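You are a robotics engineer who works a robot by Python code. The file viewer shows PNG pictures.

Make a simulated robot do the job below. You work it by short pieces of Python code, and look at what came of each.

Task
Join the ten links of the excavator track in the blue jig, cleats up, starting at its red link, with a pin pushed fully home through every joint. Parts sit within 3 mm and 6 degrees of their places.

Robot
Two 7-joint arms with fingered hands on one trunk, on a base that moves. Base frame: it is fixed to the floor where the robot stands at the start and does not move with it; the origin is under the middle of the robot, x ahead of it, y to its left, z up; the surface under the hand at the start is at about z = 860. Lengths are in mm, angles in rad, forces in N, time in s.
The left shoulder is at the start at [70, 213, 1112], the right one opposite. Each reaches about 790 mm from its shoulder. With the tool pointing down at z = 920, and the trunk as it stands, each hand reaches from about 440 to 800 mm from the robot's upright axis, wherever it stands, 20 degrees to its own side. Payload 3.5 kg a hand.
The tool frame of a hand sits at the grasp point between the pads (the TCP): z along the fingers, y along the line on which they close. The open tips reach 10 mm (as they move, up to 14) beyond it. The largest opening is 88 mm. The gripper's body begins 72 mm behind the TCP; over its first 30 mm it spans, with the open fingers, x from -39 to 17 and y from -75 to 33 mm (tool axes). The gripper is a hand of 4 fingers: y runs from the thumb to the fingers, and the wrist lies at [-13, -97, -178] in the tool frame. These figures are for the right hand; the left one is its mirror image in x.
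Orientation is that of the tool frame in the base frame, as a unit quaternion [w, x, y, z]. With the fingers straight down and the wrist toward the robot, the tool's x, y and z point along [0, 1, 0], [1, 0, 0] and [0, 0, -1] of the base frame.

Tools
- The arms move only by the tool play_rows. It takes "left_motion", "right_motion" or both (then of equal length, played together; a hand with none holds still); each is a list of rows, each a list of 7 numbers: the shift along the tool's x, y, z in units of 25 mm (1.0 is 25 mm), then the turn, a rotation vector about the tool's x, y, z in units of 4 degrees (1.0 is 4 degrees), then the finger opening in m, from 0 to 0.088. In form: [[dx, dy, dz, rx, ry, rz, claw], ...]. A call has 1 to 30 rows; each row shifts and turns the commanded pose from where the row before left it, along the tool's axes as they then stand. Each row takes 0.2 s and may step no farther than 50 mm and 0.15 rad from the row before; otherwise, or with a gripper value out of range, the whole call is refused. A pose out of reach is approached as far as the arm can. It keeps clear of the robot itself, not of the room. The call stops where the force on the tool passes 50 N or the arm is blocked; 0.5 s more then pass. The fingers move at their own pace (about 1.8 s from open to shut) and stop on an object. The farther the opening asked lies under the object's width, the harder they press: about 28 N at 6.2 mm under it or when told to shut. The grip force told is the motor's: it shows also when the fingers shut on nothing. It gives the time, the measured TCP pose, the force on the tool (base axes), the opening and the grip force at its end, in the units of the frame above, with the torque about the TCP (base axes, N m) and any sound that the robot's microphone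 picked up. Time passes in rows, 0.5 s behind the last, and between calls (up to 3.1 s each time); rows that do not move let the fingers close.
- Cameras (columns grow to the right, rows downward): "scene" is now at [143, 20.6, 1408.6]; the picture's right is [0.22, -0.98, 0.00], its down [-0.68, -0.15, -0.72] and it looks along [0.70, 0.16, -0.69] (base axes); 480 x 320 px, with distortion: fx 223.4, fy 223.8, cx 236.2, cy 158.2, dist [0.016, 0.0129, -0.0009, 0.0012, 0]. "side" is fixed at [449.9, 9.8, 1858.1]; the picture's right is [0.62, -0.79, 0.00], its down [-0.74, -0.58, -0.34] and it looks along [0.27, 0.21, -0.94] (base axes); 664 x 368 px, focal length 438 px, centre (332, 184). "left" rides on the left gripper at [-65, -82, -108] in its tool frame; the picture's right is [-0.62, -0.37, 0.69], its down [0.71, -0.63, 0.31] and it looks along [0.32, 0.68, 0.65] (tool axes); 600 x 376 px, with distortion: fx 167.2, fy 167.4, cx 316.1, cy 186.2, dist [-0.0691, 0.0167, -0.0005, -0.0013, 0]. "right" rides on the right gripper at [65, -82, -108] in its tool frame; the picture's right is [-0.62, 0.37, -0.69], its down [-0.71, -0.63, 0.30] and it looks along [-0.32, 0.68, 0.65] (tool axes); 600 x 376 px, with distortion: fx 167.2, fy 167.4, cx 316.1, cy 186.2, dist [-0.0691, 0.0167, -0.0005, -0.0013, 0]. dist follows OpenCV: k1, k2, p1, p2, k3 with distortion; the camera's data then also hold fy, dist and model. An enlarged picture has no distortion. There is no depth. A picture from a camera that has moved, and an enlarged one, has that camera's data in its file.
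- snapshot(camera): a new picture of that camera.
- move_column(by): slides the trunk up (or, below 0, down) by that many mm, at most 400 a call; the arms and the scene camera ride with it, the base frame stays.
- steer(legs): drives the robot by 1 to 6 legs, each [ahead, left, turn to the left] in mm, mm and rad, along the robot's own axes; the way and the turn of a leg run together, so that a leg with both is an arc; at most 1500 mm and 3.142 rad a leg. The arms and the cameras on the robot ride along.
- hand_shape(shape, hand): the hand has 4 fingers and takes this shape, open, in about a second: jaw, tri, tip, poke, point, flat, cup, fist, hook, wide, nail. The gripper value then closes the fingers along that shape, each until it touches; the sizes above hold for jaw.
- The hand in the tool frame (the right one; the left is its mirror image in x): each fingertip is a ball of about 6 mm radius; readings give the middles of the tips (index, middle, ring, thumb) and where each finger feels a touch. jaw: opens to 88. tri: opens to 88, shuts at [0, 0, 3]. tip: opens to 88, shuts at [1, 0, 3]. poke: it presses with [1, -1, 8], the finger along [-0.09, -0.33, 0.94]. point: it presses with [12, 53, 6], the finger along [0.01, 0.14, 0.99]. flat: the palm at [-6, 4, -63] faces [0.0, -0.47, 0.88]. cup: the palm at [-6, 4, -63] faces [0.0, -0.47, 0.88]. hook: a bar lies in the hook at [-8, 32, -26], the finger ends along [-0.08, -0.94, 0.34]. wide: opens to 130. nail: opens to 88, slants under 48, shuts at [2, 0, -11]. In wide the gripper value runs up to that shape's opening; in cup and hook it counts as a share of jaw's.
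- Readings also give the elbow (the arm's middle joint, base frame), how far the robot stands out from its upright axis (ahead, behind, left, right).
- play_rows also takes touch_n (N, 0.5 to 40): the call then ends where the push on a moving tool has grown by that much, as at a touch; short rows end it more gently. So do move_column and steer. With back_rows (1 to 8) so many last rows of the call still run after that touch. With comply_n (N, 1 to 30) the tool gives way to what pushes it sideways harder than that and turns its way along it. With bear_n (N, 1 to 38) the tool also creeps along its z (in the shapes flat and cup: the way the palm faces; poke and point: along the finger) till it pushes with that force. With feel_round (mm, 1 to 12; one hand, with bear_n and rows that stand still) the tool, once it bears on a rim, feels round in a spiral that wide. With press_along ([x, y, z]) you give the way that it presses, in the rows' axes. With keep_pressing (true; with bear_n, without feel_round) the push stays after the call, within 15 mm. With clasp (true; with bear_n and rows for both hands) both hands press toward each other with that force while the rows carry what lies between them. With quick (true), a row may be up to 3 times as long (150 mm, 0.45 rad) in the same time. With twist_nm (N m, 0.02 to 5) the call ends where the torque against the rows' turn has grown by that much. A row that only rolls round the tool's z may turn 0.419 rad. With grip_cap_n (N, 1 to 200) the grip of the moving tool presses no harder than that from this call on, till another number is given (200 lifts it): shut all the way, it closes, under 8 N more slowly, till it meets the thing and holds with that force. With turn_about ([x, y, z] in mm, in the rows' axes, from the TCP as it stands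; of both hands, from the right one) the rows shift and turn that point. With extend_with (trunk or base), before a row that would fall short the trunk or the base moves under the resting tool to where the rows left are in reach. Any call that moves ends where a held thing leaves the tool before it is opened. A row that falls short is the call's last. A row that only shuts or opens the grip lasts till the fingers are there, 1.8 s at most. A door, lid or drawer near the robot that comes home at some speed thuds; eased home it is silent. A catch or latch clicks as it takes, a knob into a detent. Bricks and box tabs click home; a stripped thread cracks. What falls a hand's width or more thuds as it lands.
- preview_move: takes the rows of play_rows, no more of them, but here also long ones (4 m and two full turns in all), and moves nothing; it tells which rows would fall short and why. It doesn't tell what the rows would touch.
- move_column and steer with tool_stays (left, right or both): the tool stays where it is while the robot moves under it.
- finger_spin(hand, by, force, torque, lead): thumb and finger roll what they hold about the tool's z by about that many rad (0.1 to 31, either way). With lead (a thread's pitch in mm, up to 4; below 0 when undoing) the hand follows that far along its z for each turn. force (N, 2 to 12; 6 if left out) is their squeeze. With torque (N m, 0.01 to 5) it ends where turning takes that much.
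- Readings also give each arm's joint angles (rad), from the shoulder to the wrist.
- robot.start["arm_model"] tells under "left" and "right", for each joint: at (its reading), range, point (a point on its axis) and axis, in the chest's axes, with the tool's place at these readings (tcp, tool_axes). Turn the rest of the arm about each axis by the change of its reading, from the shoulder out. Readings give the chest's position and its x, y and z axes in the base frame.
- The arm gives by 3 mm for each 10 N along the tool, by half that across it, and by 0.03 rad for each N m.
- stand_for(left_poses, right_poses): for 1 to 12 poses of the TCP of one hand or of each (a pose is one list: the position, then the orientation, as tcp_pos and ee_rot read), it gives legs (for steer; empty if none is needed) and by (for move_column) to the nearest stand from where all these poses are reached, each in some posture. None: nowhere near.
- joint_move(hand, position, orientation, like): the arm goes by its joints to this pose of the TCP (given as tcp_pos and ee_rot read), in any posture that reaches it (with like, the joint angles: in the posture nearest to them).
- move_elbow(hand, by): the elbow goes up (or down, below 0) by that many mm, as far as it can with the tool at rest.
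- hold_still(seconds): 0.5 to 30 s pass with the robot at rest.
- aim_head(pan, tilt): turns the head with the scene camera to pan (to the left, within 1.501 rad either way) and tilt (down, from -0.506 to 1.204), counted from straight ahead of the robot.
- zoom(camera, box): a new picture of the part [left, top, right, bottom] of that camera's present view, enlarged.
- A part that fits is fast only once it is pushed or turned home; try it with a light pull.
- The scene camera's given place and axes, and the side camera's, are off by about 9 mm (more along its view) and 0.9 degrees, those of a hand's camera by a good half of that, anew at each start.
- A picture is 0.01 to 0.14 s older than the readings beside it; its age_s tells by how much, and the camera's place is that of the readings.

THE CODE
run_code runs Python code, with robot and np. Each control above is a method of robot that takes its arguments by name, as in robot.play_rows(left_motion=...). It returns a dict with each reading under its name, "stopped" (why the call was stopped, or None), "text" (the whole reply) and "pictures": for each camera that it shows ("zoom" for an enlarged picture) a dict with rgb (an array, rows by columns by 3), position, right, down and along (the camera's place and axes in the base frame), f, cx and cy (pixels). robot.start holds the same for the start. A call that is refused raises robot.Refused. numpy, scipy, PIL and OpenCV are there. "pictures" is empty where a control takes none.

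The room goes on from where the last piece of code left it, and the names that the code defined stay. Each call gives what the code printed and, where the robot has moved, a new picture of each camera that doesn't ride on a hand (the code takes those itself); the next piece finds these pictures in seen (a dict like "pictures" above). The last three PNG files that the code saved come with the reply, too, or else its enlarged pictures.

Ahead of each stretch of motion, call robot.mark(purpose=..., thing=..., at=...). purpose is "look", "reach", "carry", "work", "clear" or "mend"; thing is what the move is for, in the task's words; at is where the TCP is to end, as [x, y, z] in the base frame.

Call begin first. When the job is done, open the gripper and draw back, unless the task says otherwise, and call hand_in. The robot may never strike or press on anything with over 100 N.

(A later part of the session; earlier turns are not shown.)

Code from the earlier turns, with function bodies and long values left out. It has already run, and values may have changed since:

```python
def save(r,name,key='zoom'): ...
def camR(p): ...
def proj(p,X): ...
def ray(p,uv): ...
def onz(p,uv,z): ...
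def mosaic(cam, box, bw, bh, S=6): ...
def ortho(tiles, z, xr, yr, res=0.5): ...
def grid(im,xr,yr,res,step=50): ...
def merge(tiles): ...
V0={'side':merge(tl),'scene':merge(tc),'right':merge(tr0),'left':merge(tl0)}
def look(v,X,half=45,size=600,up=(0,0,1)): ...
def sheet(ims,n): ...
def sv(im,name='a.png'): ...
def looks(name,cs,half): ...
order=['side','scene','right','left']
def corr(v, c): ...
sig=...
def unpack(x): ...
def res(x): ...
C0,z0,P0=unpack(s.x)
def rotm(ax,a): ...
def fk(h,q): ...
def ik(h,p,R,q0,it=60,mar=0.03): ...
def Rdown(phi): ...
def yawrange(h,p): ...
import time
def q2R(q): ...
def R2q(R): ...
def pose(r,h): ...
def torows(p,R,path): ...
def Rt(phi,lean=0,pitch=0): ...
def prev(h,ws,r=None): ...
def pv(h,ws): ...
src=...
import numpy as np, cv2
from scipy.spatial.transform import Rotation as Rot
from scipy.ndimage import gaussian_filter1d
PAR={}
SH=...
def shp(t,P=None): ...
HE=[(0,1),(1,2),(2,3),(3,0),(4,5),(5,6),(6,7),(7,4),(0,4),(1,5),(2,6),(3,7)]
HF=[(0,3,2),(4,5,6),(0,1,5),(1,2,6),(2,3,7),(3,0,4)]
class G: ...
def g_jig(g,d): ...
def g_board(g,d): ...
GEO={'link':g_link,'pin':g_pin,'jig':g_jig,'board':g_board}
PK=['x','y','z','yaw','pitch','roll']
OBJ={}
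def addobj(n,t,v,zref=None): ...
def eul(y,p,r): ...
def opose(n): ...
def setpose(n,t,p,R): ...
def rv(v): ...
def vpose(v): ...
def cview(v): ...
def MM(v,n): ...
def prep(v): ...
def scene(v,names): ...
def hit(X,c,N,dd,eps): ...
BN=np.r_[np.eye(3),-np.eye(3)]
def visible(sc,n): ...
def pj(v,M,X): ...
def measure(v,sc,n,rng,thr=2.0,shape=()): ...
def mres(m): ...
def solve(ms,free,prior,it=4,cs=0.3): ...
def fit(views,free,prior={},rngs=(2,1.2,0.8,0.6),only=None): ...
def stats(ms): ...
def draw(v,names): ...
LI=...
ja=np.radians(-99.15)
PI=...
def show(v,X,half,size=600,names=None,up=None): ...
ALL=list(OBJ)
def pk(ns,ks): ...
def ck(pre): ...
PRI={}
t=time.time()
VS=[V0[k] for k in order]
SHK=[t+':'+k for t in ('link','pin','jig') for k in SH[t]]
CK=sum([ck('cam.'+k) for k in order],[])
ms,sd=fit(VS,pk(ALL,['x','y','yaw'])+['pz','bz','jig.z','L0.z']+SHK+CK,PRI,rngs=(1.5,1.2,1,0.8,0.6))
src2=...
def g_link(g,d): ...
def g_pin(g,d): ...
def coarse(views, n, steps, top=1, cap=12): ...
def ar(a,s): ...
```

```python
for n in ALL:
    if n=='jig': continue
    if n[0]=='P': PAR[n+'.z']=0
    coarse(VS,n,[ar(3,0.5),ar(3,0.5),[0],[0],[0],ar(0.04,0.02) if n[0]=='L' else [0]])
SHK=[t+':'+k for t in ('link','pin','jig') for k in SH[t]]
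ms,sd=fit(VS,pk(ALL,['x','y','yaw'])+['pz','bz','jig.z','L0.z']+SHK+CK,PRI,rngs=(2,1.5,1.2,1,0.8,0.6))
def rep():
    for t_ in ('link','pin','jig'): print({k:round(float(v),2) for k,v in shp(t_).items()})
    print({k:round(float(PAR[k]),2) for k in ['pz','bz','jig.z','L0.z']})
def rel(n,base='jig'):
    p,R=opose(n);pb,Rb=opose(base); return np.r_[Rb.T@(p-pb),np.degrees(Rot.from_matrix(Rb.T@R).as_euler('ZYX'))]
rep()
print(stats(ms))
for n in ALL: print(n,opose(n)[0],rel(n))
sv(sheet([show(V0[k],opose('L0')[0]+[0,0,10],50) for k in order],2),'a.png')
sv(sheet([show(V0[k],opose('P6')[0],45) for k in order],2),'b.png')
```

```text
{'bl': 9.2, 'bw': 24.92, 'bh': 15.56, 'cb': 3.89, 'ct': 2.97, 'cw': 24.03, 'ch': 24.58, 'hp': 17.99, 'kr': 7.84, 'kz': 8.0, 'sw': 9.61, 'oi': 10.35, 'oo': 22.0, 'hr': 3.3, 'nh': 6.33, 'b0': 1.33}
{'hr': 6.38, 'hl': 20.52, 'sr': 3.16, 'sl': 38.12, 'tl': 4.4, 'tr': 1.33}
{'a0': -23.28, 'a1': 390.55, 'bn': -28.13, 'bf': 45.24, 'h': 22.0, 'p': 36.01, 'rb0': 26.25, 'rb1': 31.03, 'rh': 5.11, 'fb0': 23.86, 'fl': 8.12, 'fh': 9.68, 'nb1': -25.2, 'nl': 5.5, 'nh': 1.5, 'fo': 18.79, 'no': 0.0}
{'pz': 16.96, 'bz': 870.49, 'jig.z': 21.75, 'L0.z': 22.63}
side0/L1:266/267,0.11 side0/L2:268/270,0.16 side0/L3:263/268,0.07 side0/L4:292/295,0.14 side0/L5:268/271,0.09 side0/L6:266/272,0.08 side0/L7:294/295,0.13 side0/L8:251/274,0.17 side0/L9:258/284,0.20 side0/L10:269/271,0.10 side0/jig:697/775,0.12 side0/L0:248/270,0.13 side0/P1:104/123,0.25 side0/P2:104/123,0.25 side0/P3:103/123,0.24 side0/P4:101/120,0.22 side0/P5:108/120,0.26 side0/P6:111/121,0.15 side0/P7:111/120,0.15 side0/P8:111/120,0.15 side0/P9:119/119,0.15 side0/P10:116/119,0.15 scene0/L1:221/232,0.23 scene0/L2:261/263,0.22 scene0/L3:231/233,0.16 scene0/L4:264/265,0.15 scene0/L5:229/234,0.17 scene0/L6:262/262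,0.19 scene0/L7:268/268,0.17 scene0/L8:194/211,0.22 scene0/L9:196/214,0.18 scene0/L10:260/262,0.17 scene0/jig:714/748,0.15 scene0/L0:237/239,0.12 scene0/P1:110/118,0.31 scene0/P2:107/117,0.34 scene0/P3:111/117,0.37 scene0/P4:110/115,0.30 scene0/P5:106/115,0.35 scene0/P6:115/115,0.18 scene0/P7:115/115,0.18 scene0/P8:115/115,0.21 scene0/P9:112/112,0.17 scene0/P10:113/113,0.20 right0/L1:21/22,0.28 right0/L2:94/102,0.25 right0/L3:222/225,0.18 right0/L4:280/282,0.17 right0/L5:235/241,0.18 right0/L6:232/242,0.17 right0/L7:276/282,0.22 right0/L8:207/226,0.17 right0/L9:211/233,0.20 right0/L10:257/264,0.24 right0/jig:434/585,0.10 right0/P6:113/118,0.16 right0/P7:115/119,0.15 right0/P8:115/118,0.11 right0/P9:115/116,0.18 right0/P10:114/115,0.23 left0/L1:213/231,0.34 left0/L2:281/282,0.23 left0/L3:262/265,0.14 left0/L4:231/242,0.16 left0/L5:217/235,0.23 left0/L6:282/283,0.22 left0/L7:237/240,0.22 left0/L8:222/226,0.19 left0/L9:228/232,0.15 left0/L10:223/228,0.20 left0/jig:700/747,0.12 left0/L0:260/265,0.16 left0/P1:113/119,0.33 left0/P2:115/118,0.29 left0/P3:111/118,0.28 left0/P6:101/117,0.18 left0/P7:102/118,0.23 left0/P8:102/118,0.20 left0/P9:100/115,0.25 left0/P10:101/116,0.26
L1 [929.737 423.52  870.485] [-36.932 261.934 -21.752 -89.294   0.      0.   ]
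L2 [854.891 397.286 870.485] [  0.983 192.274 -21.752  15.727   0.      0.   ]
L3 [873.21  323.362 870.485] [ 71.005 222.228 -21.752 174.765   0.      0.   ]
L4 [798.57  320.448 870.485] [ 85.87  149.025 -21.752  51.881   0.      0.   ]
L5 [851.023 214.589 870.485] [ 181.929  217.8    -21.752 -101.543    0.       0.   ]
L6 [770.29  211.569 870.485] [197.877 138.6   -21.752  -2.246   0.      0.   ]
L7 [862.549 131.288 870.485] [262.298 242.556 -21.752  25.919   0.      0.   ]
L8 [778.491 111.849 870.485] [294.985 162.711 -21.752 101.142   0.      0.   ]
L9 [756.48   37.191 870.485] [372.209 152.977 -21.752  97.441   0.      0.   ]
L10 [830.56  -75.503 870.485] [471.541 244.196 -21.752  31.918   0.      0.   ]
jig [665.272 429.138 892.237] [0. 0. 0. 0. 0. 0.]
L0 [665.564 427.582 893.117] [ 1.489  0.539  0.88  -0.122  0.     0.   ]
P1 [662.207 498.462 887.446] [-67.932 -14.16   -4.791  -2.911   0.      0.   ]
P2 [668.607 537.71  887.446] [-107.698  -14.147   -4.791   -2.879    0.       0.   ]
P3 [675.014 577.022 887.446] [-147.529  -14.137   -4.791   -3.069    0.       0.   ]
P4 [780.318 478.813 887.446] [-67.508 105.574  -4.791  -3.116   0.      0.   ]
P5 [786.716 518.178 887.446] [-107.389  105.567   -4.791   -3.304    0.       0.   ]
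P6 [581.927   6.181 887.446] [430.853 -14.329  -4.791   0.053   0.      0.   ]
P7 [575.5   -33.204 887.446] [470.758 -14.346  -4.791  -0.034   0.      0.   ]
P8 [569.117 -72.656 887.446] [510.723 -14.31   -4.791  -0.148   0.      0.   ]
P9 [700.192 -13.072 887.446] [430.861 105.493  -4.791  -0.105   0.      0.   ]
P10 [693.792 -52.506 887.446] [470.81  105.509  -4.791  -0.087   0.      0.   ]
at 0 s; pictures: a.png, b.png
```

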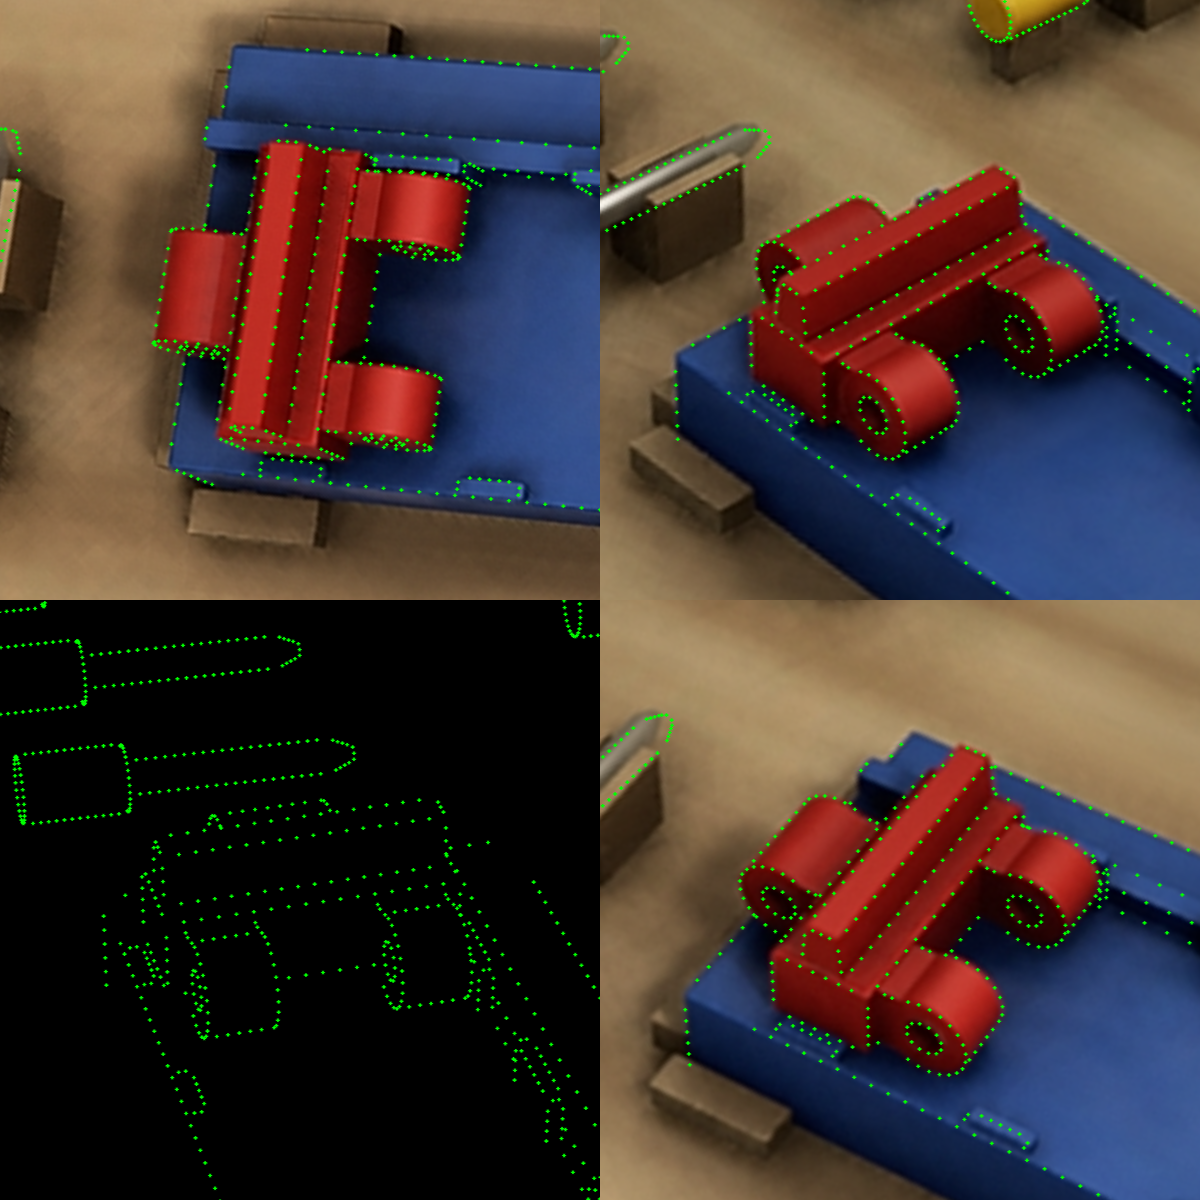

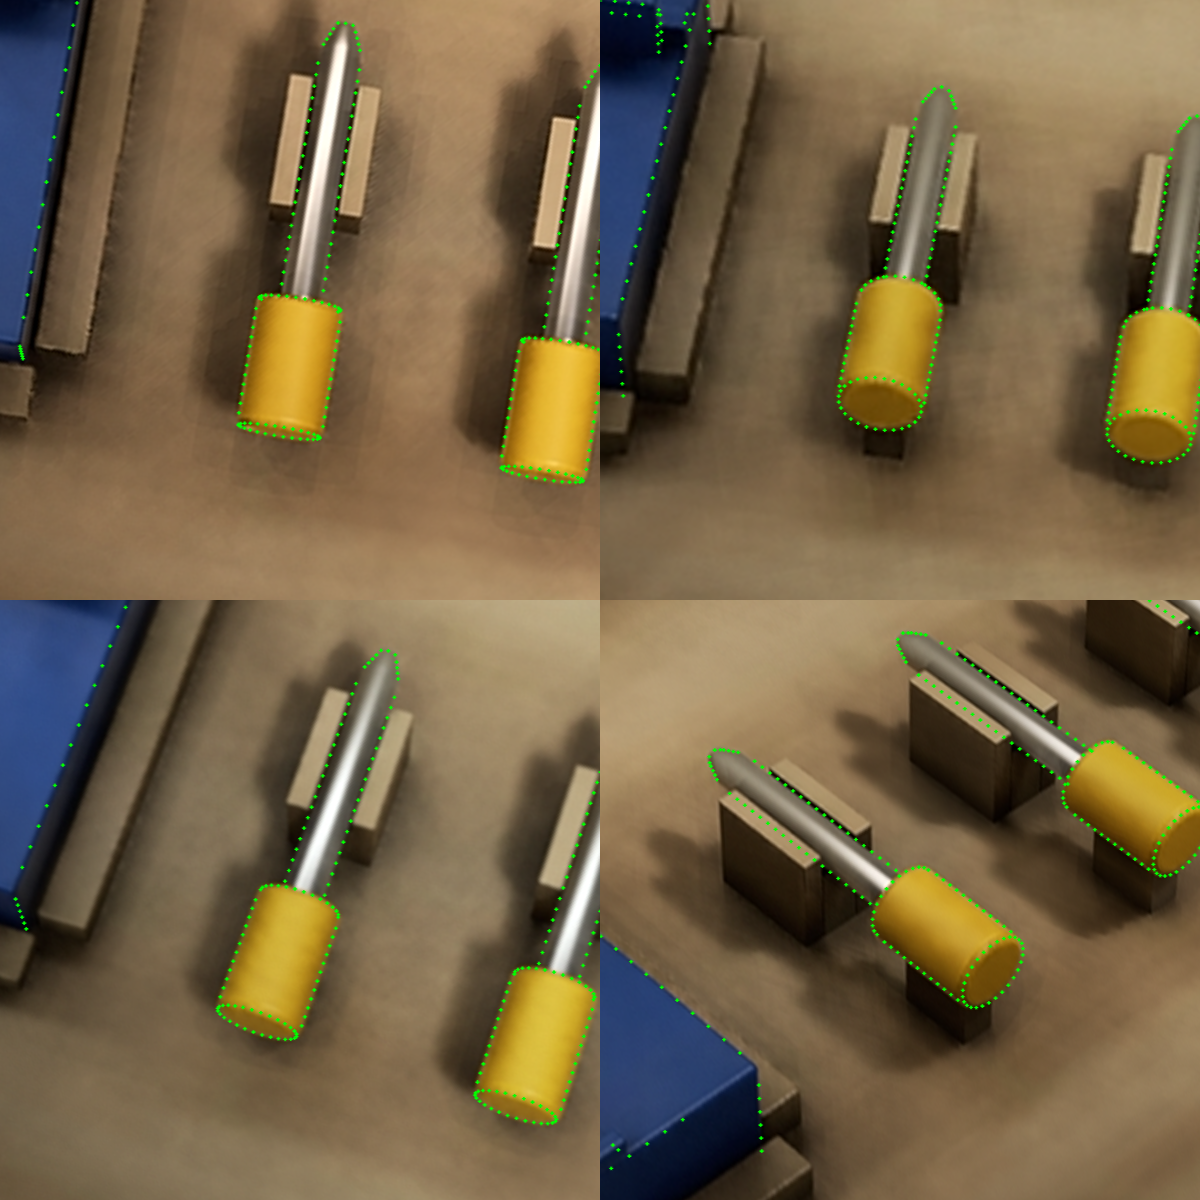

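```python
print({k:(round(PAR[k],3),round(sd[k],3)) for k in SHK if k.startswith('jig')})
m=[m for m in ms if m['n']=='jig'][0]
print({k:int((np.abs(D).sum(1)>0).sum()) for k,D in m['dX'].items()})
sv(sheet([show(V0[k],(630,215,895),45) for k in order],2),'a.png')
sv(sheet([show(V0[k],(630,215,895),45,names=[]) for k in order],2),'b.png')
```

```text
{'jig:a0': (np.float64(-23.282), np.float64(0.692)), 'jig:a1': (np.float64(390.552), np.float64(0.866)), 'jig:bn': (np.float64(-28.126), np.float64(0.26)), 'jig:bf': (np.float64(45.239), np.float64(0.296)), 'jig:h': (np.float64(22.0), np.float64(0.01)), 'jig:p': (np.float64(36.015), np.float64(0.09)), 'jig:rb0': (np.float64(26.253), np.float64(0.277)), 'jig:rb1': (np.float64(31.027), np.float64(0.283)), 'jig:rh': (np.float64(5.107), np.float64(0.094)), 'jig:fb0': (np.float64(23.864), np.float64(0.276)), 'jig:fl': (np.float64(8.119), np.float64(0.039)), 'jig:fh': (np.float64(9.679), np.float64(0.095)), 'jig:nb1': (np.float64(-25.2), np.float64(0.3)), 'jig:nl': (np.float64(5.5), np.float64(1.0)), 'jig:nh': (np.float64(1.5), np.float64(1.0)), 'jig:fo': (np.float64(18.791), np.float64(0.642)), 'jig:no': (np.float64(0.0), np.float64(0.001))}
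{'jig:a0': 420, 'jig:a1': 422, 'jig:bn': 158, 'jig:bf': 152, 'jig:h': 6, 'jig:p': 233, 'jig:rb0': 211, 'jig:rb1': 94, 'jig:rh': 138, 'jig:fb0': 161, 'jig:fl': 255, 'jig:fh': 255, 'jig:nb1': 0, 'jig:nl': 0, 'jig:nh': 0, 'jig:fo': 255, 'jig:no': 0}
at 0 s; pictures: a.png, b.png
```

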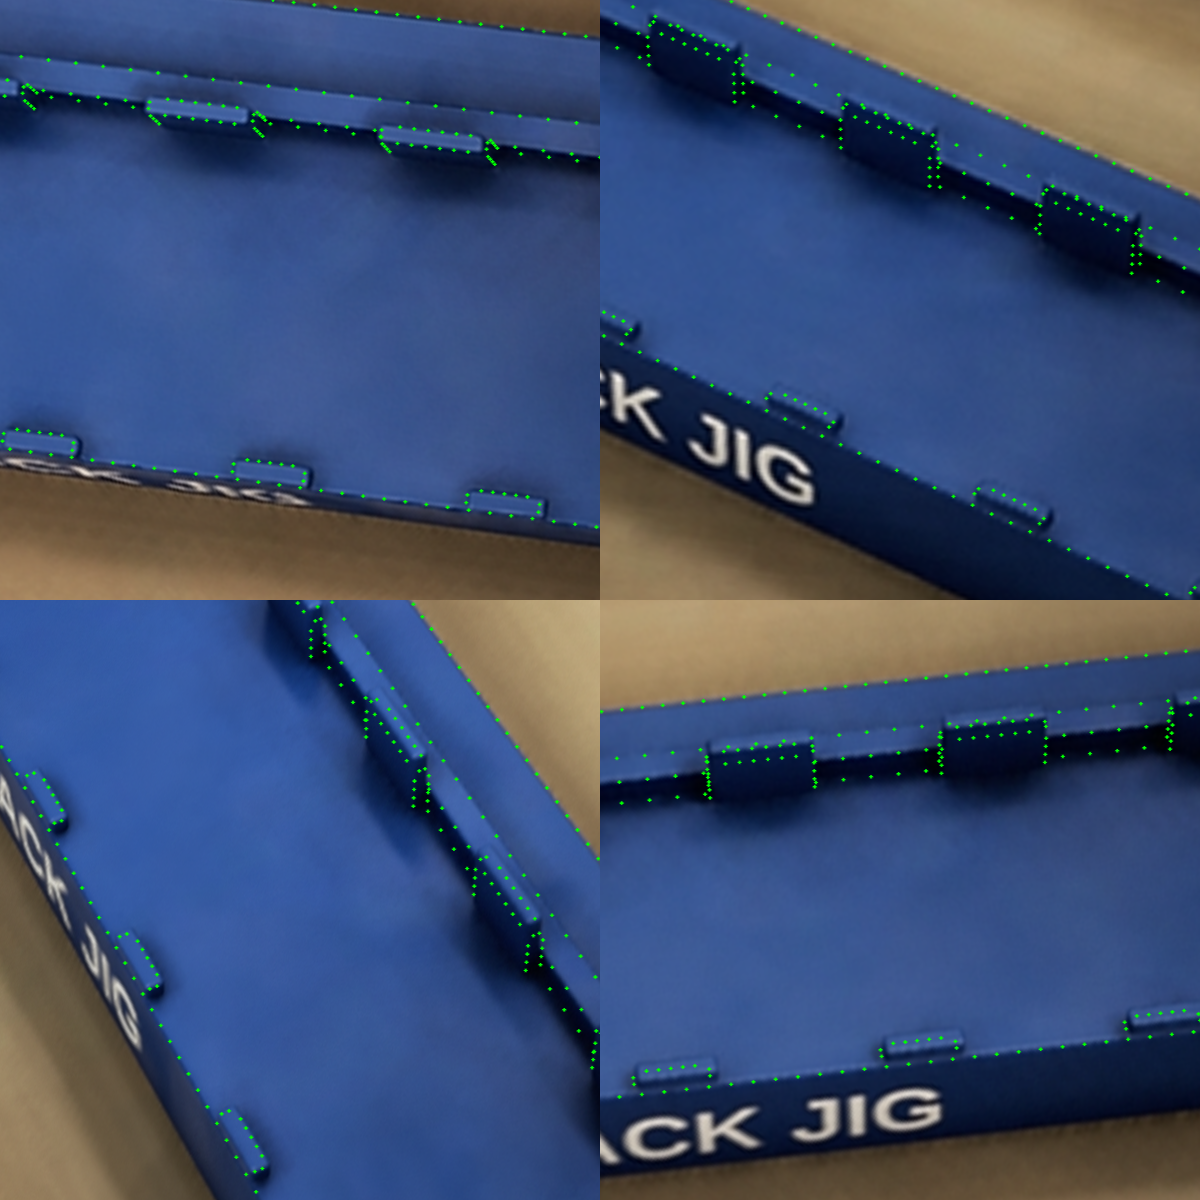

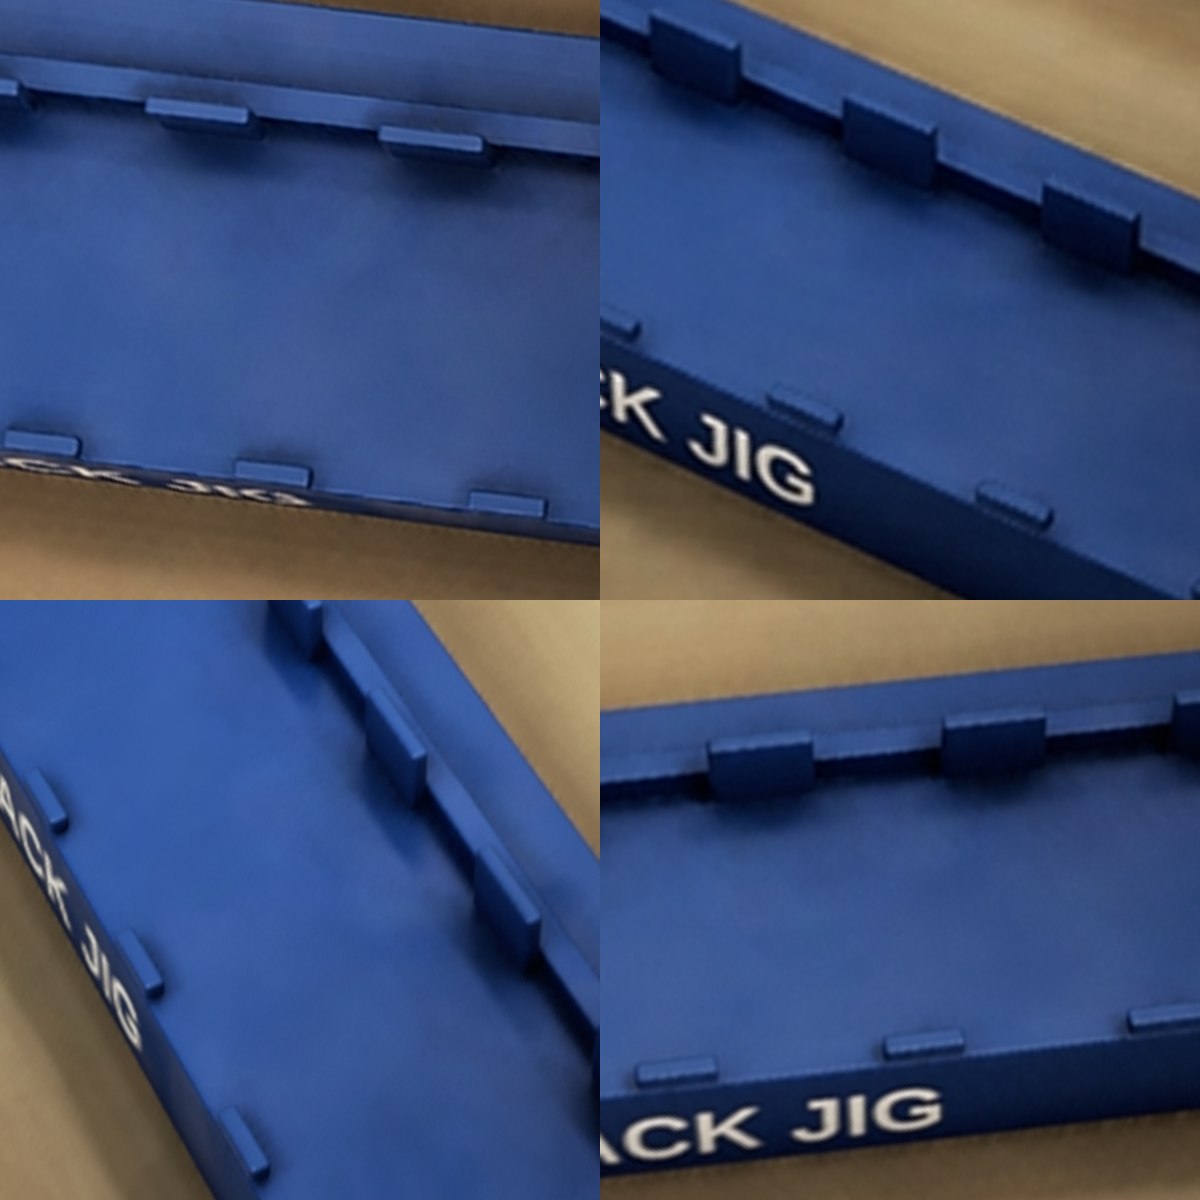

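```python
src3=r'''
def g_jig(g,d):
    g.hexa(d['a0'],d['a1'],d['bn'],d['bf'],-d['h'],0,(120,20,6),edges=[4,5,6,7,8,9,10,11])
    g.hexa(d['a0'],d['a1'],d['rb0'],d['rb1'],-1,d['rh'],(90,2,2),edges=[4,5,6,7])
    for k in range(11):
        a=d['fo']+k*d['p']; g.hexa(a-d['fl'],a+d['fl'],d['fb0'],d['rb0']+.1,0,d['fh'],(6,2,4),edges=[4,5,6,7,8,9,10,11])
        a=d['no']+k*d['p']; g.hexa(a-d['nl'],a+d['nl'],d['bn'],d['nb1'],-1,d['nh'],(5,2,1),edges=[4,5,6,7])
GEO['jig']=g_jig
'''
open('vis3.py','w').write(src3); exec(src3)
for k in ['x','y','z']: PAR['jig.'+k]=PAR['L0.'+k]
J0=dict(a0=-24,a1=389.5,bn=-28.8,bf=44.5,h=22,p=36,rb0=25.7,rb1=30.5,rh=5,fb0=22.7,fl=8.1,fh=11,nb1=-25.8,nl=5.8,nh=2.2,fo=18,no=0)
for k,v in J0.items(): PAR['jig:'+k]=v; PRI['jig:'+k]=(v,0.7)
PRI['jig:h']=(22,.01);PRI['jig:no']=(0,.001);PRI['jig:fo']=(18,.001);PRI['jig:p']=(36,.001);PRI['link:hp']=(18,.01)
for i in range(1,6):
    PAR['P%d.yaw'%i]=PAR['jig.yaw']; coarse(VS,'P%d'%i,[ar(3,0.5),ar(3,0.5),[0],[0],[0],[0]])
FREE0=pk(ALL,['x','y','yaw'])+['pz','bz','jig.z','L0.z']
ms,sd=fit(VS,FREE0+SHK+CK,PRI,rngs=(1.2,1,0.8,0.6,0.6))
rep(); print(stats([m for m in ms if m['n'] in('jig','L0','P1','P3')]))
for n in ALL: print(n,opose(n)[0],rel(n))
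print({k:[round(PAR[c],4) for c in ck('cam.'+k)] for k in order})
sv(sheet([show(V0[k],(630,215,895),45) for k in order],2),'a.png')
```

```text
{'bl': 9.21, 'bw': 24.95, 'bh': 15.58, 'cb': 3.89, 'ct': 2.97, 'cw': 24.06, 'ch': 24.61, 'hp': 18.0, 'kr': 7.86, 'kz': 8.0, 'sw': 9.63, 'oi': 10.36, 'oo': 22.03, 'hr': 3.31, 'nh': 6.34, 'b0': 1.4}
{'hr': 6.37, 'hl': 20.54, 'sr': 3.4, 'sl': 37.49, 'tl': 5.05, 'tr': 1.42}
{'a0': -24.58, 'a1': 389.76, 'bn': -28.68, 'bf': 44.83, 'h': 22.0, 'p': 36.0, 'rb0': 25.34, 'rb1': 30.42, 'rh': 5.7, 'fb0': 23.02, 'fl': 7.89, 'fh': 12.95, 'nb1': -26.12, 'nl': 5.57, 'nh': 3.35, 'fo': 18.0, 'no': 0.0}
{'pz': 16.91, 'bz': 869.97, 'jig.z': 21.6, 'L0.z': 22.58}
side0/jig:828/887,0.11 side0/L0:247/269,0.12 side0/P1:105/122,0.12 side0/P3:107/121,0.16 scene0/jig:797/829,0.09 scene0/L0:237/239,0.12 scene0/P1:112/117,0.28 scene0/P3:117/117,0.17 right0/jig:634/663,0.09 left0/jig:817/827,0.10 left0/L0:261/265,0.12 left0/P1:113/116,0.28 left0/P3:112/118,0.37
L1 [930.386 423.798 869.971] [-38.252 261.632 -21.599 -89.302   0.      0.   ]
L2 [855.474 397.571 869.971] [ -0.312 191.918 -21.599  15.718   0.      0.   ]
L3 [873.795 323.541 869.971] [ 69.805 221.913 -21.599 174.764   0.      0.   ]
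L4 [799.069 320.66  869.971] [ 84.675 148.626 -21.599  51.887   0.      0.   ]
L5 [851.559 214.656 869.971] [ 180.849  217.492  -21.599 -101.545    0.       0.   ]
L6 [770.747 211.653 869.971] [196.819 138.216 -21.599  -2.239   0.      0.   ]
L7 [863.098 131.252 869.971] [261.309 242.303 -21.599  25.926   0.      0.   ]
L8 [778.931 111.814 869.971] [294.04  162.361 -21.599 101.144   0.      0.   ]
L9 [756.88   37.065 869.971] [371.363 152.628 -21.599  97.445   0.      0.   ]
L10 [831.053 -75.767 869.971] [470.787 243.993 -21.599  31.927   0.      0.   ]
jig [666.008 428.151 891.57 ] [0. 0. 0. 0. 0. 0.]
L0 [665.94  427.951 892.55 ] [ 0.208 -0.035  0.98  -0.103  0.     0.   ]
P1 [662.675 499.519 886.882] [-69.902 -14.776  -4.688   0.214   0.      0.   ]
P2 [669.093 538.89  886.882] [-109.793  -14.777   -4.688    0.187    0.       0.   ]
P3 [675.54  578.329 886.882] [-149.755  -14.762   -4.688    0.121    0.       0.   ]
P4 [780.975 479.87  886.882] [-69.548 105.144  -4.688   0.187   0.      0.   ]
P5 [787.336 519.253 886.882] [-109.441  105.084   -4.688    0.394    0.       0.   ]
P6 [582.115   6.059 886.882] [430.091 -14.869  -4.688   0.013   0.      0.   ]
P7 [575.675 -33.406 886.882] [470.078 -14.873  -4.688  -0.174   0.      0.   ]
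P8 [569.279 -72.94  886.882] [510.126 -14.824  -4.688  -0.286   0.      0.   ]
P9 [700.566 -13.255 886.882] [430.09  105.146  -4.688  -0.114   0.      0.   ]
P10 [694.138 -52.769 886.882] [470.123 105.161  -4.688  -0.193   0.      0.   ]
{'side': [np.float64(-6.2113), np.float64(-5.2502), np.float64(0.4431), np.float64(-0.007), np.float64(-0.0025), np.float64(0.0056)], 'scene': [np.float64(11.3932), np.float64(-4.2681), np.float64(-2.0414), np.float64(0.002), np.float64(0.0028), np.float64(0.0066)], 'right': [np.float64(-1.5341), np.float64(4.847), np.float64(-1.289), np.float64(-0.0041), np.float64(-0.0004), np.float64(0.0057)], 'left': [np.float64(-3.0952), np.float64(0.7228), np.float64(4.8315), np.float64(-0.0061), np.float64(-0.0025), np.float64(-0.0085)]}
at 0 s; pictures: a.png
```

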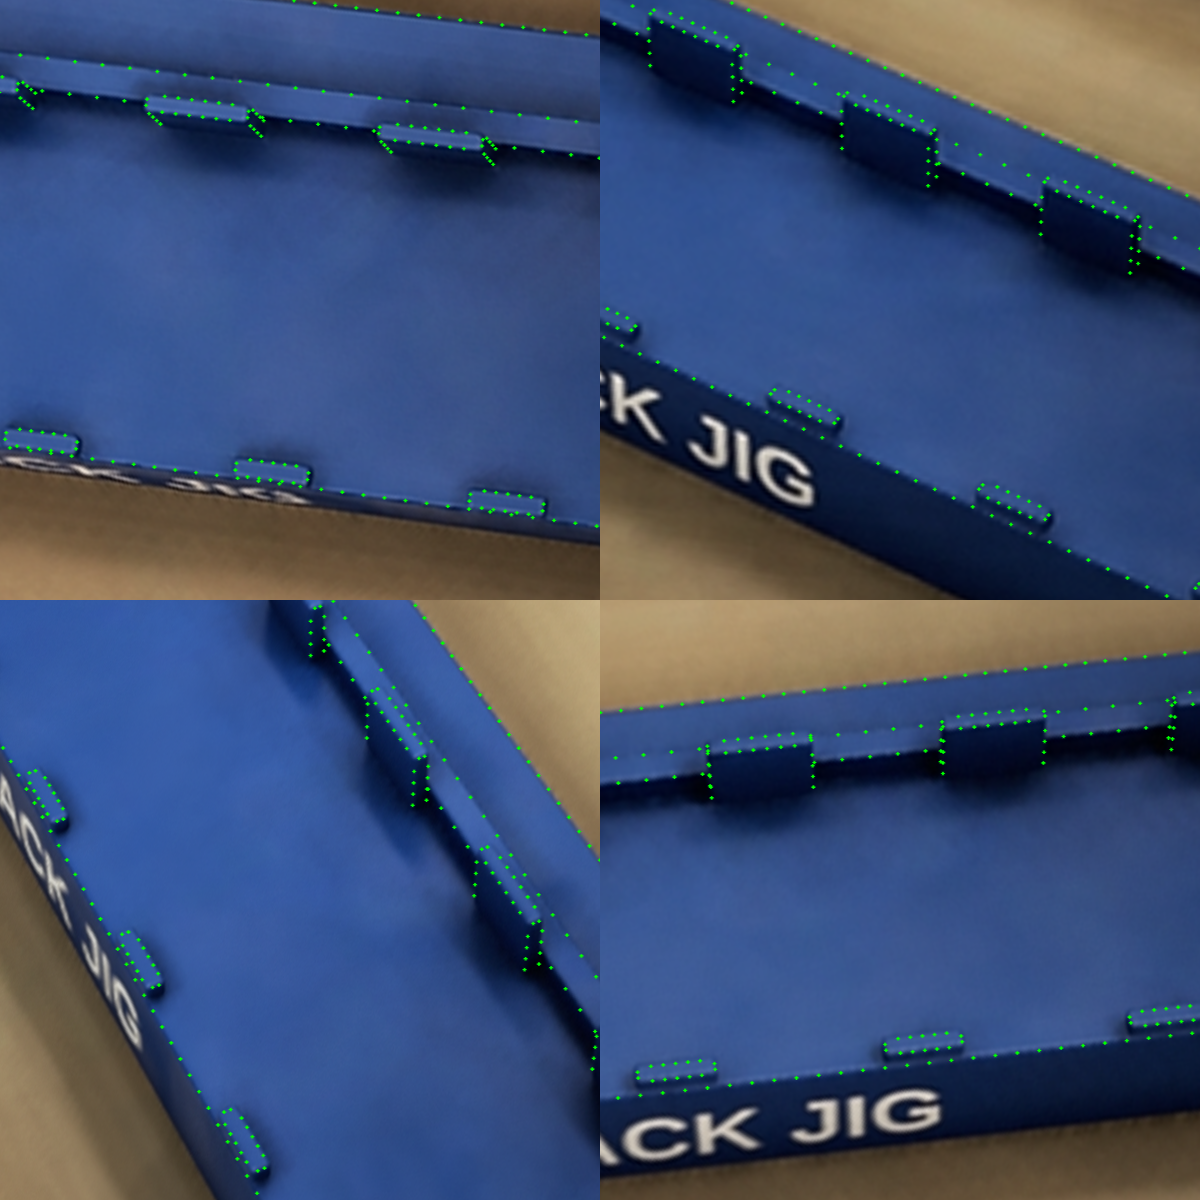

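```python
pj_,Rj=opose('jig'); mid=pj_+Rj@[180,0,0]; fw=Rj[:,1]; th=np.arctan2(fw[1],fw[0])
goal=mid[:2]-408*fw[:2]; x0,y0,h0=robot.start['robot x, y, heading']
dth=th-h0; d=rotm((0,0,1),-h0)[:2,:2]@(goal-[x0,y0])
Vm=np.array([[np.sin(dth),-(1-np.cos(dth))],[1-np.cos(dth),np.sin(dth)]])/dth
leg=list(np.linalg.solve(Vm,d))+[dth]; print(goal,th,leg)
robot.mark(purpose='reach',thing='links and jig',at=[720,600,1168])
r=robot.steer(legs=[[float(x) for x in leg]]); print(r['text'])
robot.mark(purpose='look',thing='jig',at=list(r['left_tcp_pos']))
r=robot.aim_head(pan=0.0,tilt=1.0); print(r['text'])
```

```text
[234.358 316.159] -0.1616404518323346 [np.float64(207.56272063951906), np.float64(333.27282200315807), np.float64(-0.1596404518323346)]
time_s: 2.9
left_tcp_pos: [716.4, 603.6, 1167.8]
left_ee_rot: [-0.001, 0.762, 0.648, -0.001]
left_ft_force: [-0.2, 1.0, -0.1]
left_wrist_torque: [0.02, -0.01, 0.01]
left_gripper_width: 87.7
left_finger_force: 0.1
left_shape: jaw
left_fingertips: [[-4.9, 48.3, 2.3], [8.8, 49.3, 2.5], [23.3, 50.6, 0.2], [0.1, -49.8, 0.8]]
left_joint angles: [2.908, -0.199, -1.031, 1.845, -1.021, -0.552, -0.044]
left_elbow: [409.8, 464.7, 1395.7]
right_tcp_pos: [771.2, 152.0, 1122.7]
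right_ee_rot: [-0.001, 0.762, 0.648, -0.002]
right_ft_force: [-1.2, -0.5, -1.1]
right_wrist_torque: [0.03, 0.01, -0.03]
right_gripper_width: 87.9
right_finger_force: 0.1
right_shape: jaw
right_fingertips: [[5.2, 49.1, 1.6], [-8.6, 50.2, 3.1], [-22.7, 50.3, -0.5], [0.0, -49.4, -0.1]]
right_joint angles: [2.667, 0.11, 0.731, 1.55, 0.791, -0.463, -0.14]
right_elbow: [417.3, 55.1, 1366.4]
trunk travel left (down, up): [-675.0, 165.0]
robot x, y, heading: [233.5, 316.9, -0.165]
stands out: [622.0, 265.0, 412.0, 293.0]
chest position: [235.9, 315.0, 1111.1]
chest axes: [[0.9872, -0.1596, -0.0033], [0.1596, 0.9872, -0.0014], [0.0035, 0.0009, 1.0]]
head pan, tilt: [0.216, 0.764]
time_s: 4.1
left_tcp_pos: [715.7, 600.1, 1169.0]
left_ee_rot: [0.0, 0.762, 0.648, -0.001]
left_ft_force: [-0.6, 0.7, 0.3]
left_wrist_torque: [-0.01, 0.03, -0.02]
left_gripper_width: 87.7
left_finger_force: 0.0
left_shape: jaw
left_fingertips: [[-4.9, 48.3, 2.3], [8.8, 49.3, 2.5], [23.3, 50.6, 0.2], [0.1, -49.8, 0.8]]
left_joint angles: [2.909, -0.199, -1.031, 1.845, -1.021, -0.552, -0.044]
left_elbow: [409.8, 464.7, 1395.7]
right_tcp_pos: [770.3, 152.2, 1121.7]
right_ee_rot: [0.0, 0.762, 0.648, -0.001]
right_ft_force: [0.2, -1.3, 0.0]
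right_wrist_torque: [-0.02, -0.01, 0.0]
right_gripper_width: 87.9
right_finger_force: 0.1
right_shape: jaw
right_fingertips: [[5.2, 49.1, 1.6], [-8.6, 50.2, 3.1], [-22.7, 50.3, -0.5], [0.0, -49.4, -0.1]]
right_joint angles: [2.667, 0.11, 0.731, 1.552, 0.791, -0.461, -0.138]
right_elbow: [417.3, 55.1, 1366.4]
trunk travel left (down, up): [-675.0, 165.0]
robot x, y, heading: [233.5, 317.0, -0.165]
stands out: [621.0, 265.0, 411.0, 294.0]
chest position: [235.8, 314.6, 1112.1]
chest axes: [[0.9872, -0.1597, -0.0026], [0.1597, 0.9872, -0.0006], [0.0027, 0.0002, 1.0]]
head pan, tilt: [0.0, 0.998]
at 4 s; pictures: scene, side
```

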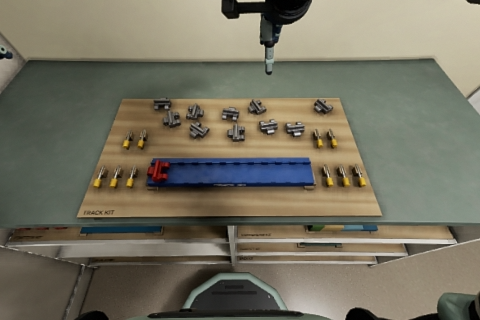

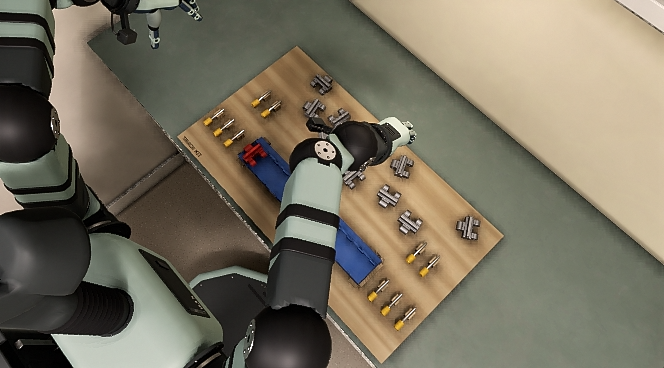

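```python
robot.mark(purpose='reach',thing='link',at=[855,398,883])
r=robot.hand_shape(shape='tip',hand='left')
r=robot.hand_shape(shape='tip',hand='right'); print(r['text'])
LAST=r
SIZE={'side':(664,368),'scene':(480,320),'left':(600,376),'right':(600,376)}
VC=[0]
def grab(cam,pts,objs,mag=6,pad=10):
    s=robot.snapshot(camera=cam); p=s['pictures'][cam]; W,H=SIZE[cam]; bw,bh=W/mag,H/mag
    q=dict(p); q['corr']=['cam.'+cam]; q=cview(q)
    pts=np.array(pts,float); c=(pts-q['position'])@camR(q).T
    pts=pts[(c[:,2]>0)&(np.hypot(c[:,0],c[:,1])<2.6*c[:,2])]; uv=proj(q,pts)
    uv=uv[(uv[:,0]>0)&(uv[:,0]<W)&(uv[:,1]>0)&(uv[:,1]<H)]
    lo=uv.min(0)-pad; hi=uv.max(0)+pad; tiles=[]
    for x in np.arange(lo[0],max(hi[0]-bw*0.2,lo[0]+1),bw*0.8):
        for y in np.arange(lo[1],max(hi[1]-bh*0.2,lo[1]+1),bh*0.8):
            x0=float(np.clip(x,0,W-bw)); y0=float(np.clip(y,0,H-bh))
            if ((uv[:,0]>x0-pad)&(uv[:,0]<x0+bw+pad)&(uv[:,1]>y0-pad)&(uv[:,1]<y0+bh+pad)).any():
                tiles.append(robot.zoom(camera=cam,box=[x0,y0,x0+bw,y0+bh])['pictures']['zoom'])
    v=merge(tiles); VC[0]+=1; v['name']='%s%d'%(cam,VC[0]); v['corr']=['cam.'+cam,'v.'+v['name']]; v['objs']=list(objs); v['raw']=p; v['rd']={k:x for k,x in s.items() if k not in('pictures','text')}
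    v['mask']=cv2.erode(v['mask'].astype(np.uint8),np.ones((21,21),np.uint8))>0; v['cam']=cam; v['nt']=len(tiles)
    for i in range(6): PAR['v.%s.%d'%(v['name'],i)]=0.; PRI['v.%s.%d'%(v['name'],i)]=(0,0.6 if i<3 else 0.002)
    return v
def opts(names,step=3):
    out=[]
    for n in names:
        p,R=opose(n); g=G(np.array([0,0,500.]),None,False); GEO[OBJ[n]['type']](g,shp(OBJ[n]['type'])); out.append(np.vstack(g.P)[::step]@R.T+p)
    return np.vstack(out)
t=time.time()
V1={k:grab(k,opts(ALL),ALL) for k in ['scene','left','right']}
print(time.time()-t,[(v['nt'],v['rgb'].shape) for v in V1.values()])
print(V1['left']['rd'].keys())
sv(sheet([V1['left']['raw']['rgb'],V1['right']['raw']['rgb']],2),'a.png')
sv(show(V1['scene'],mid+[80,0,0],420,(1500,800),up=tuple(fw)),'b.png')
```

```text
time_s: 5.9
left_tcp_pos: [715.6, 600.1, 1169.1]
left_ee_rot: [0.0, 0.762, 0.648, -0.001]
left_ft_force: [0.8, 0.9, 0.4]
left_wrist_torque: [-0.03, -0.01, -0.01]
left_gripper_width: 85.9
left_finger_force: 0.1
left_shape: tip
left_fingertips: [[-0.1, 48.1, 1.8], [7.3, -3.1, -39.9], [20.9, -6.4, -47.3], [0.1, -49.8, 0.8]]
left_joint angles: [2.909, -0.199, -1.031, 1.845, -1.021, -0.552, -0.044]
left_elbow: [409.8, 464.7, 1395.7]
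right_tcp_pos: [770.2, 152.1, 1121.8]
right_ee_rot: [0.0, 0.762, 0.648, -0.001]
right_ft_force: [-0.8, 0.1, 0.3]
right_wrist_torque: [-0.01, 0.05, 0.01]
right_gripper_width: 83.2
right_finger_force: 0.0
right_shape: tip
right_fingertips: [[0.1, 49.2, 2.0], [-8.3, -2.7, -36.2], [-21.2, -5.8, -43.5], [0.0, -49.4, -0.1]]
right_joint angles: [2.667, 0.11, 0.731, 1.552, 0.791, -0.461, -0.138]
right_elbow: [417.3, 55.1, 1366.4]
trunk travel left (down, up): [-675.0, 165.0]
robot x, y, heading: [233.5, 317.0, -0.165]
stands out: [614.0, 265.0, 411.0, 294.0]
chest position: [235.8, 314.5, 1112.1]
chest axes: [[0.9872, -0.1597, -0.0026], [0.1597, 0.9872, -0.0006], [0.0026, 0.0002, 1.0]]
head pan, tilt: [0.0, 1.0]
29.293312072753906 [(15, (831, 2001, 3)), (18, (1767, 1335, 3)), (30, (1869, 2384, 3))]
dict_keys(['stopped', 'taken'])
at 6 s; pictures: scene, side, a.png, b.png
```

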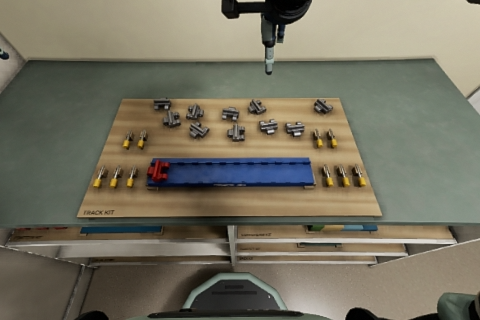

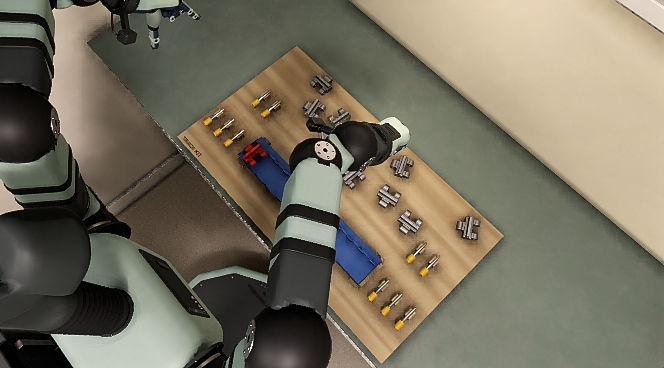

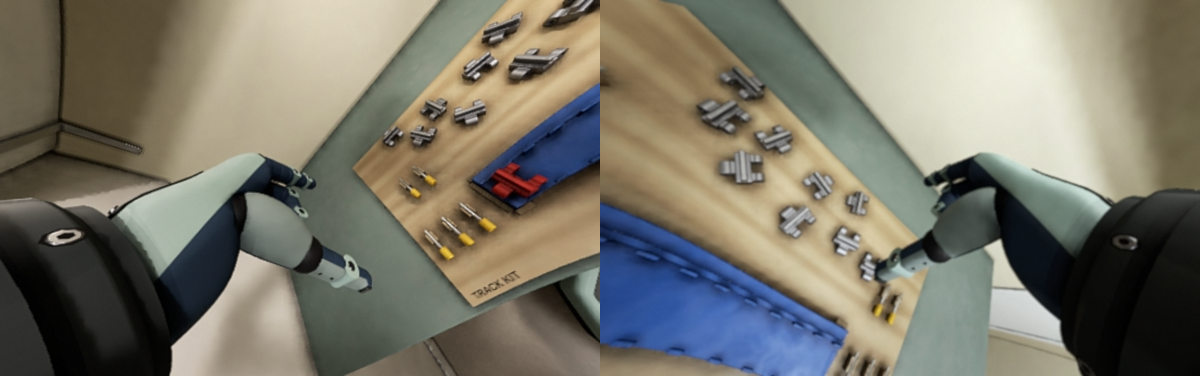

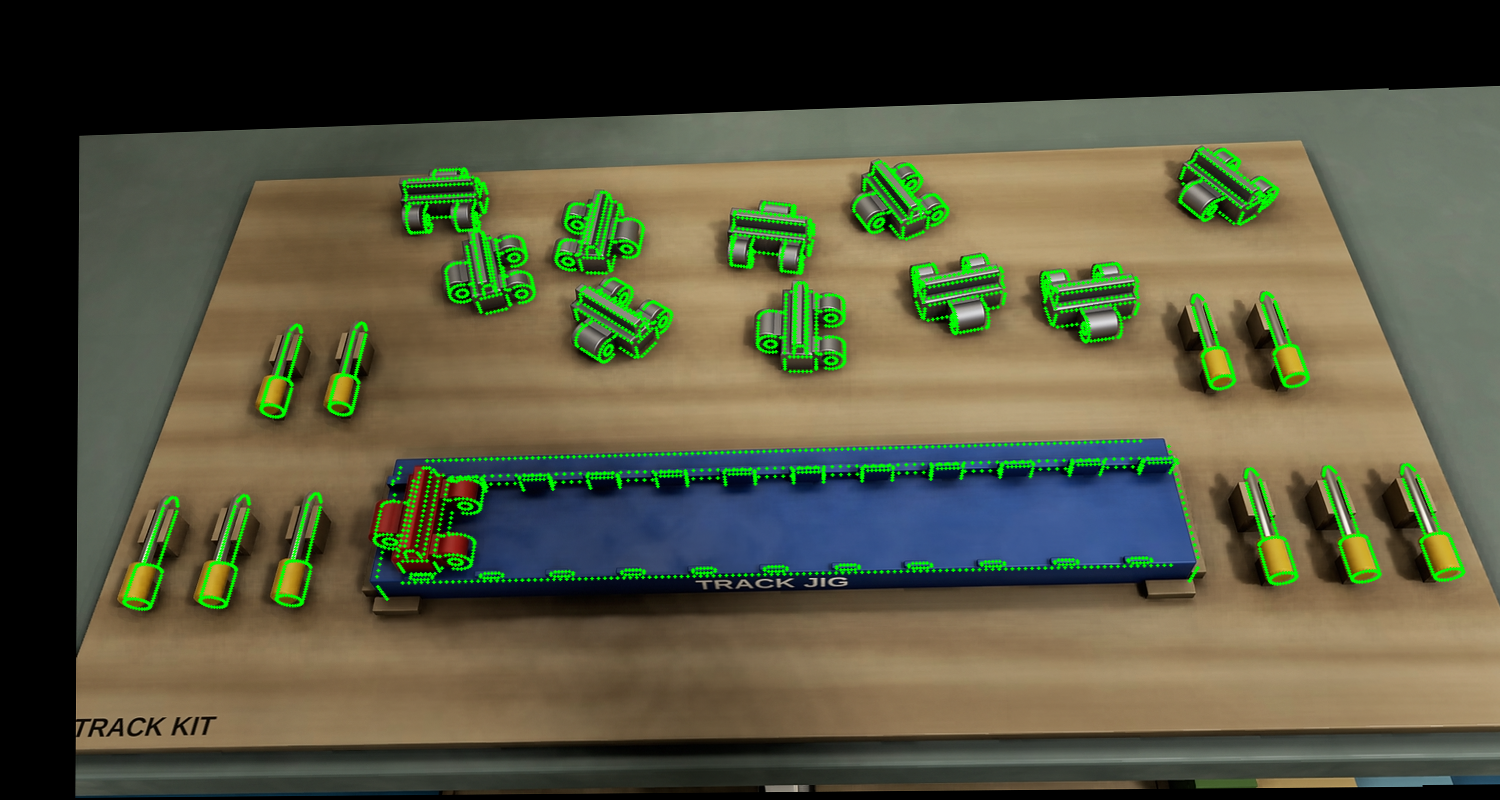

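```python
def coarse_view(v,rng=6,names=None,cap=12):
    # shift of the view (mm across the line of sight), by the oriented-gradient score
    sc=scene(v,v['objs']); Xs=[];Ts=[]
    for n in names or v['objs']:
        if n in v.get('skip',()): continue
        o=sc[n]; M=MM(v,n); uv,c=pj(v,M,o['P']); H,W=v['rgb'].shape[:2]
        ok=(c[:,2]>20)&(uv[:,0]>8)&(uv[:,0]<W-9)&(uv[:,1]>8)&(uv[:,1]<H-9)
        if ok.sum()<5: continue
        idx=np.where(ok&visible(sc,n))[0]; idx=idx[v['mask'][uv[idx,1].astype(int),uv[idx,0].astype(int)]]
        T=o['T'][idx]; t=pj(v,M,o['P'][idx]+T/np.linalg.norm(T,axis=1)[:,None]*0.05)[0]-uv[idx]
        Xs.append(c[idx]); Ts.append(t/(np.linalg.norm(t,axis=1)[:,None]+1e-12))
    X=np.vstack(Xs);t=np.vstack(Ts); k=max(1,len(X)//1200); X=X[::k];t=t[::k]; s=v['f']/np.median(X[:,2])
    img=cv2.GaussianBlur(np.sqrt(v['rgb'].astype(np.float32)*255),(0,0),max(1,0.4*s))
    gx=cv2.Sobel(img,cv2.CV_32F,1,0)/8*max(1,s/3);gy=cv2.Sobel(img,cv2.CV_32F,0,1)/8*max(1,s/3)
    import itertools
    Gd=np.array(list(itertools.product(ar(rng,0.5),ar(rng,0.5),ar(rng,rng/4))));tot=[]
    for i in range(0,len(Gd),1000):
        C=X[None]-Gd[i:i+1000,None]
        U=(v['f']*C[...,0]/C[...,2]+v['cx']).astype(np.float32); Vv=(v['f']*C[...,1]/C[...,2]+v['cy']).astype(np.float32)
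        a=cv2.remap(gx,U,Vv,cv2.INTER_LINEAR);b=cv2.remap(gy,U,Vv,cv2.INTER_LINEAR)
        gn=np.linalg.norm(-a*t[None,:,1,None]+b*t[None,:,0,None],axis=2); gt=np.linalg.norm(a*t[None,:,0,None]+b*t[None,:,1,None],axis=2)
        tot.append(np.sqrt(np.clip(gn-gt,0,cap)).sum(1))
    tot=np.concatenate(tot); j=tot.argmax()
    for i in range(3): PAR[v['corr'][-1]+'.%d'%i]+=Gd[j,i]
    return Gd[j],tot[j]/np.median(tot)
def vk(v): return ck(v['corr'][-1])
def lockview(v,rng=6,names=None):
    c=coarse_view(v,rng,names)
    ms,_=fit([v],vk(v),{k:(PAR[k],3 if i<3 else 0.01) for i,k in enumerate(vk(v))},rngs=(2,1.5,1,0.7,0.5),only=names)
    return c,ms
V1['right']['skip']=['L10']
for k,v in V1.items():
    c,ms=lockview(v); print(k,c,np.array([PAR[x] for x in vk(v)])*[1,1,1,1e3,1e3,1e3]); print(stats(ms))
```

```text
scene (array([2.5, 1. , 3. ]), np.float64(2.0985124310292473)) [ 1.037  0.956  2.111 -0.344  1.941 -0.474]
scene1/L1:229/236,0.17 scene1/L2:264/267,0.14 scene1/L3:267/267,0.14 scene1/L4:257/265,0.10 scene1/L5:224/241,0.16 scene1/L6:285/286,0.21 scene1/L7:262/264,0.13 scene1/L8:231/238,0.14 scene1/L9:238/240,0.14 scene1/L10:228/234,0.13 scene1/jig:865/873,0.12 scene1/L0:266/266,0.13 scene1/P1:118/118,0.19 scene1/P2:118/119,0.20 scene1/P3:112/119,0.21 scene1/P4:116/116,0.23 scene1/P5:114/116,0.19 scene1/P6:116/118,0.26 scene1/P7:115/119,0.28 scene1/P8:112/119,0.22 scene1/P9:114/116,0.31 scene1/P10:116/116,0.30
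left (array([1.5, 0. , 0. ]), np.float64(2.067214700551993)) [ 2.784  0.043  0.057  1.588 -2.589  0.29 ]
left2/L1:228/246,0.42 left2/L2:262/267,0.14 left2/L3:263/265,0.16 left2/L4:223/239,0.17 left2/L5:235/242,0.13 left2/L6:231/241,0.18 left2/L7:204/215,0.13 left2/L8:176/182,0.09 left2/jig:297/305,0.14 left2/L0:246/271,0.07 left2/P1:103/121,0.22 left2/P2:106/121,0.24 left2/P3:106/121,0.24 left2/P4:112/118,0.17 left2/P5:112/117,0.19
right (array([-0.5,  0.5,  0. ]), np.float64(2.0134581022806213)) [-1.512  0.956 -0.079  1.525  2.636 -1.217]
right3/L1:248/263,0.14 right3/L2:256/266,0.13 right3/L3:255/268,0.13 right3/L4:274/280,0.10 right3/L5:246/272,0.19 right3/L6:245/279,0.10 right3/L7:261/268,0.16 right3/L8:260/271,0.11 right3/L9:222/270,0.16 right3/jig:449/553,0.16 right3/P4:8/19,0.17 right3/P6:29/42,0.15 right3/P7:22/32,0.11 right3/P8:19/22,0.09 right3/P9:95/122,0.29 right3/P10:99/122,0.29
at 6 s; pictures: none, as the robot has not moved
```

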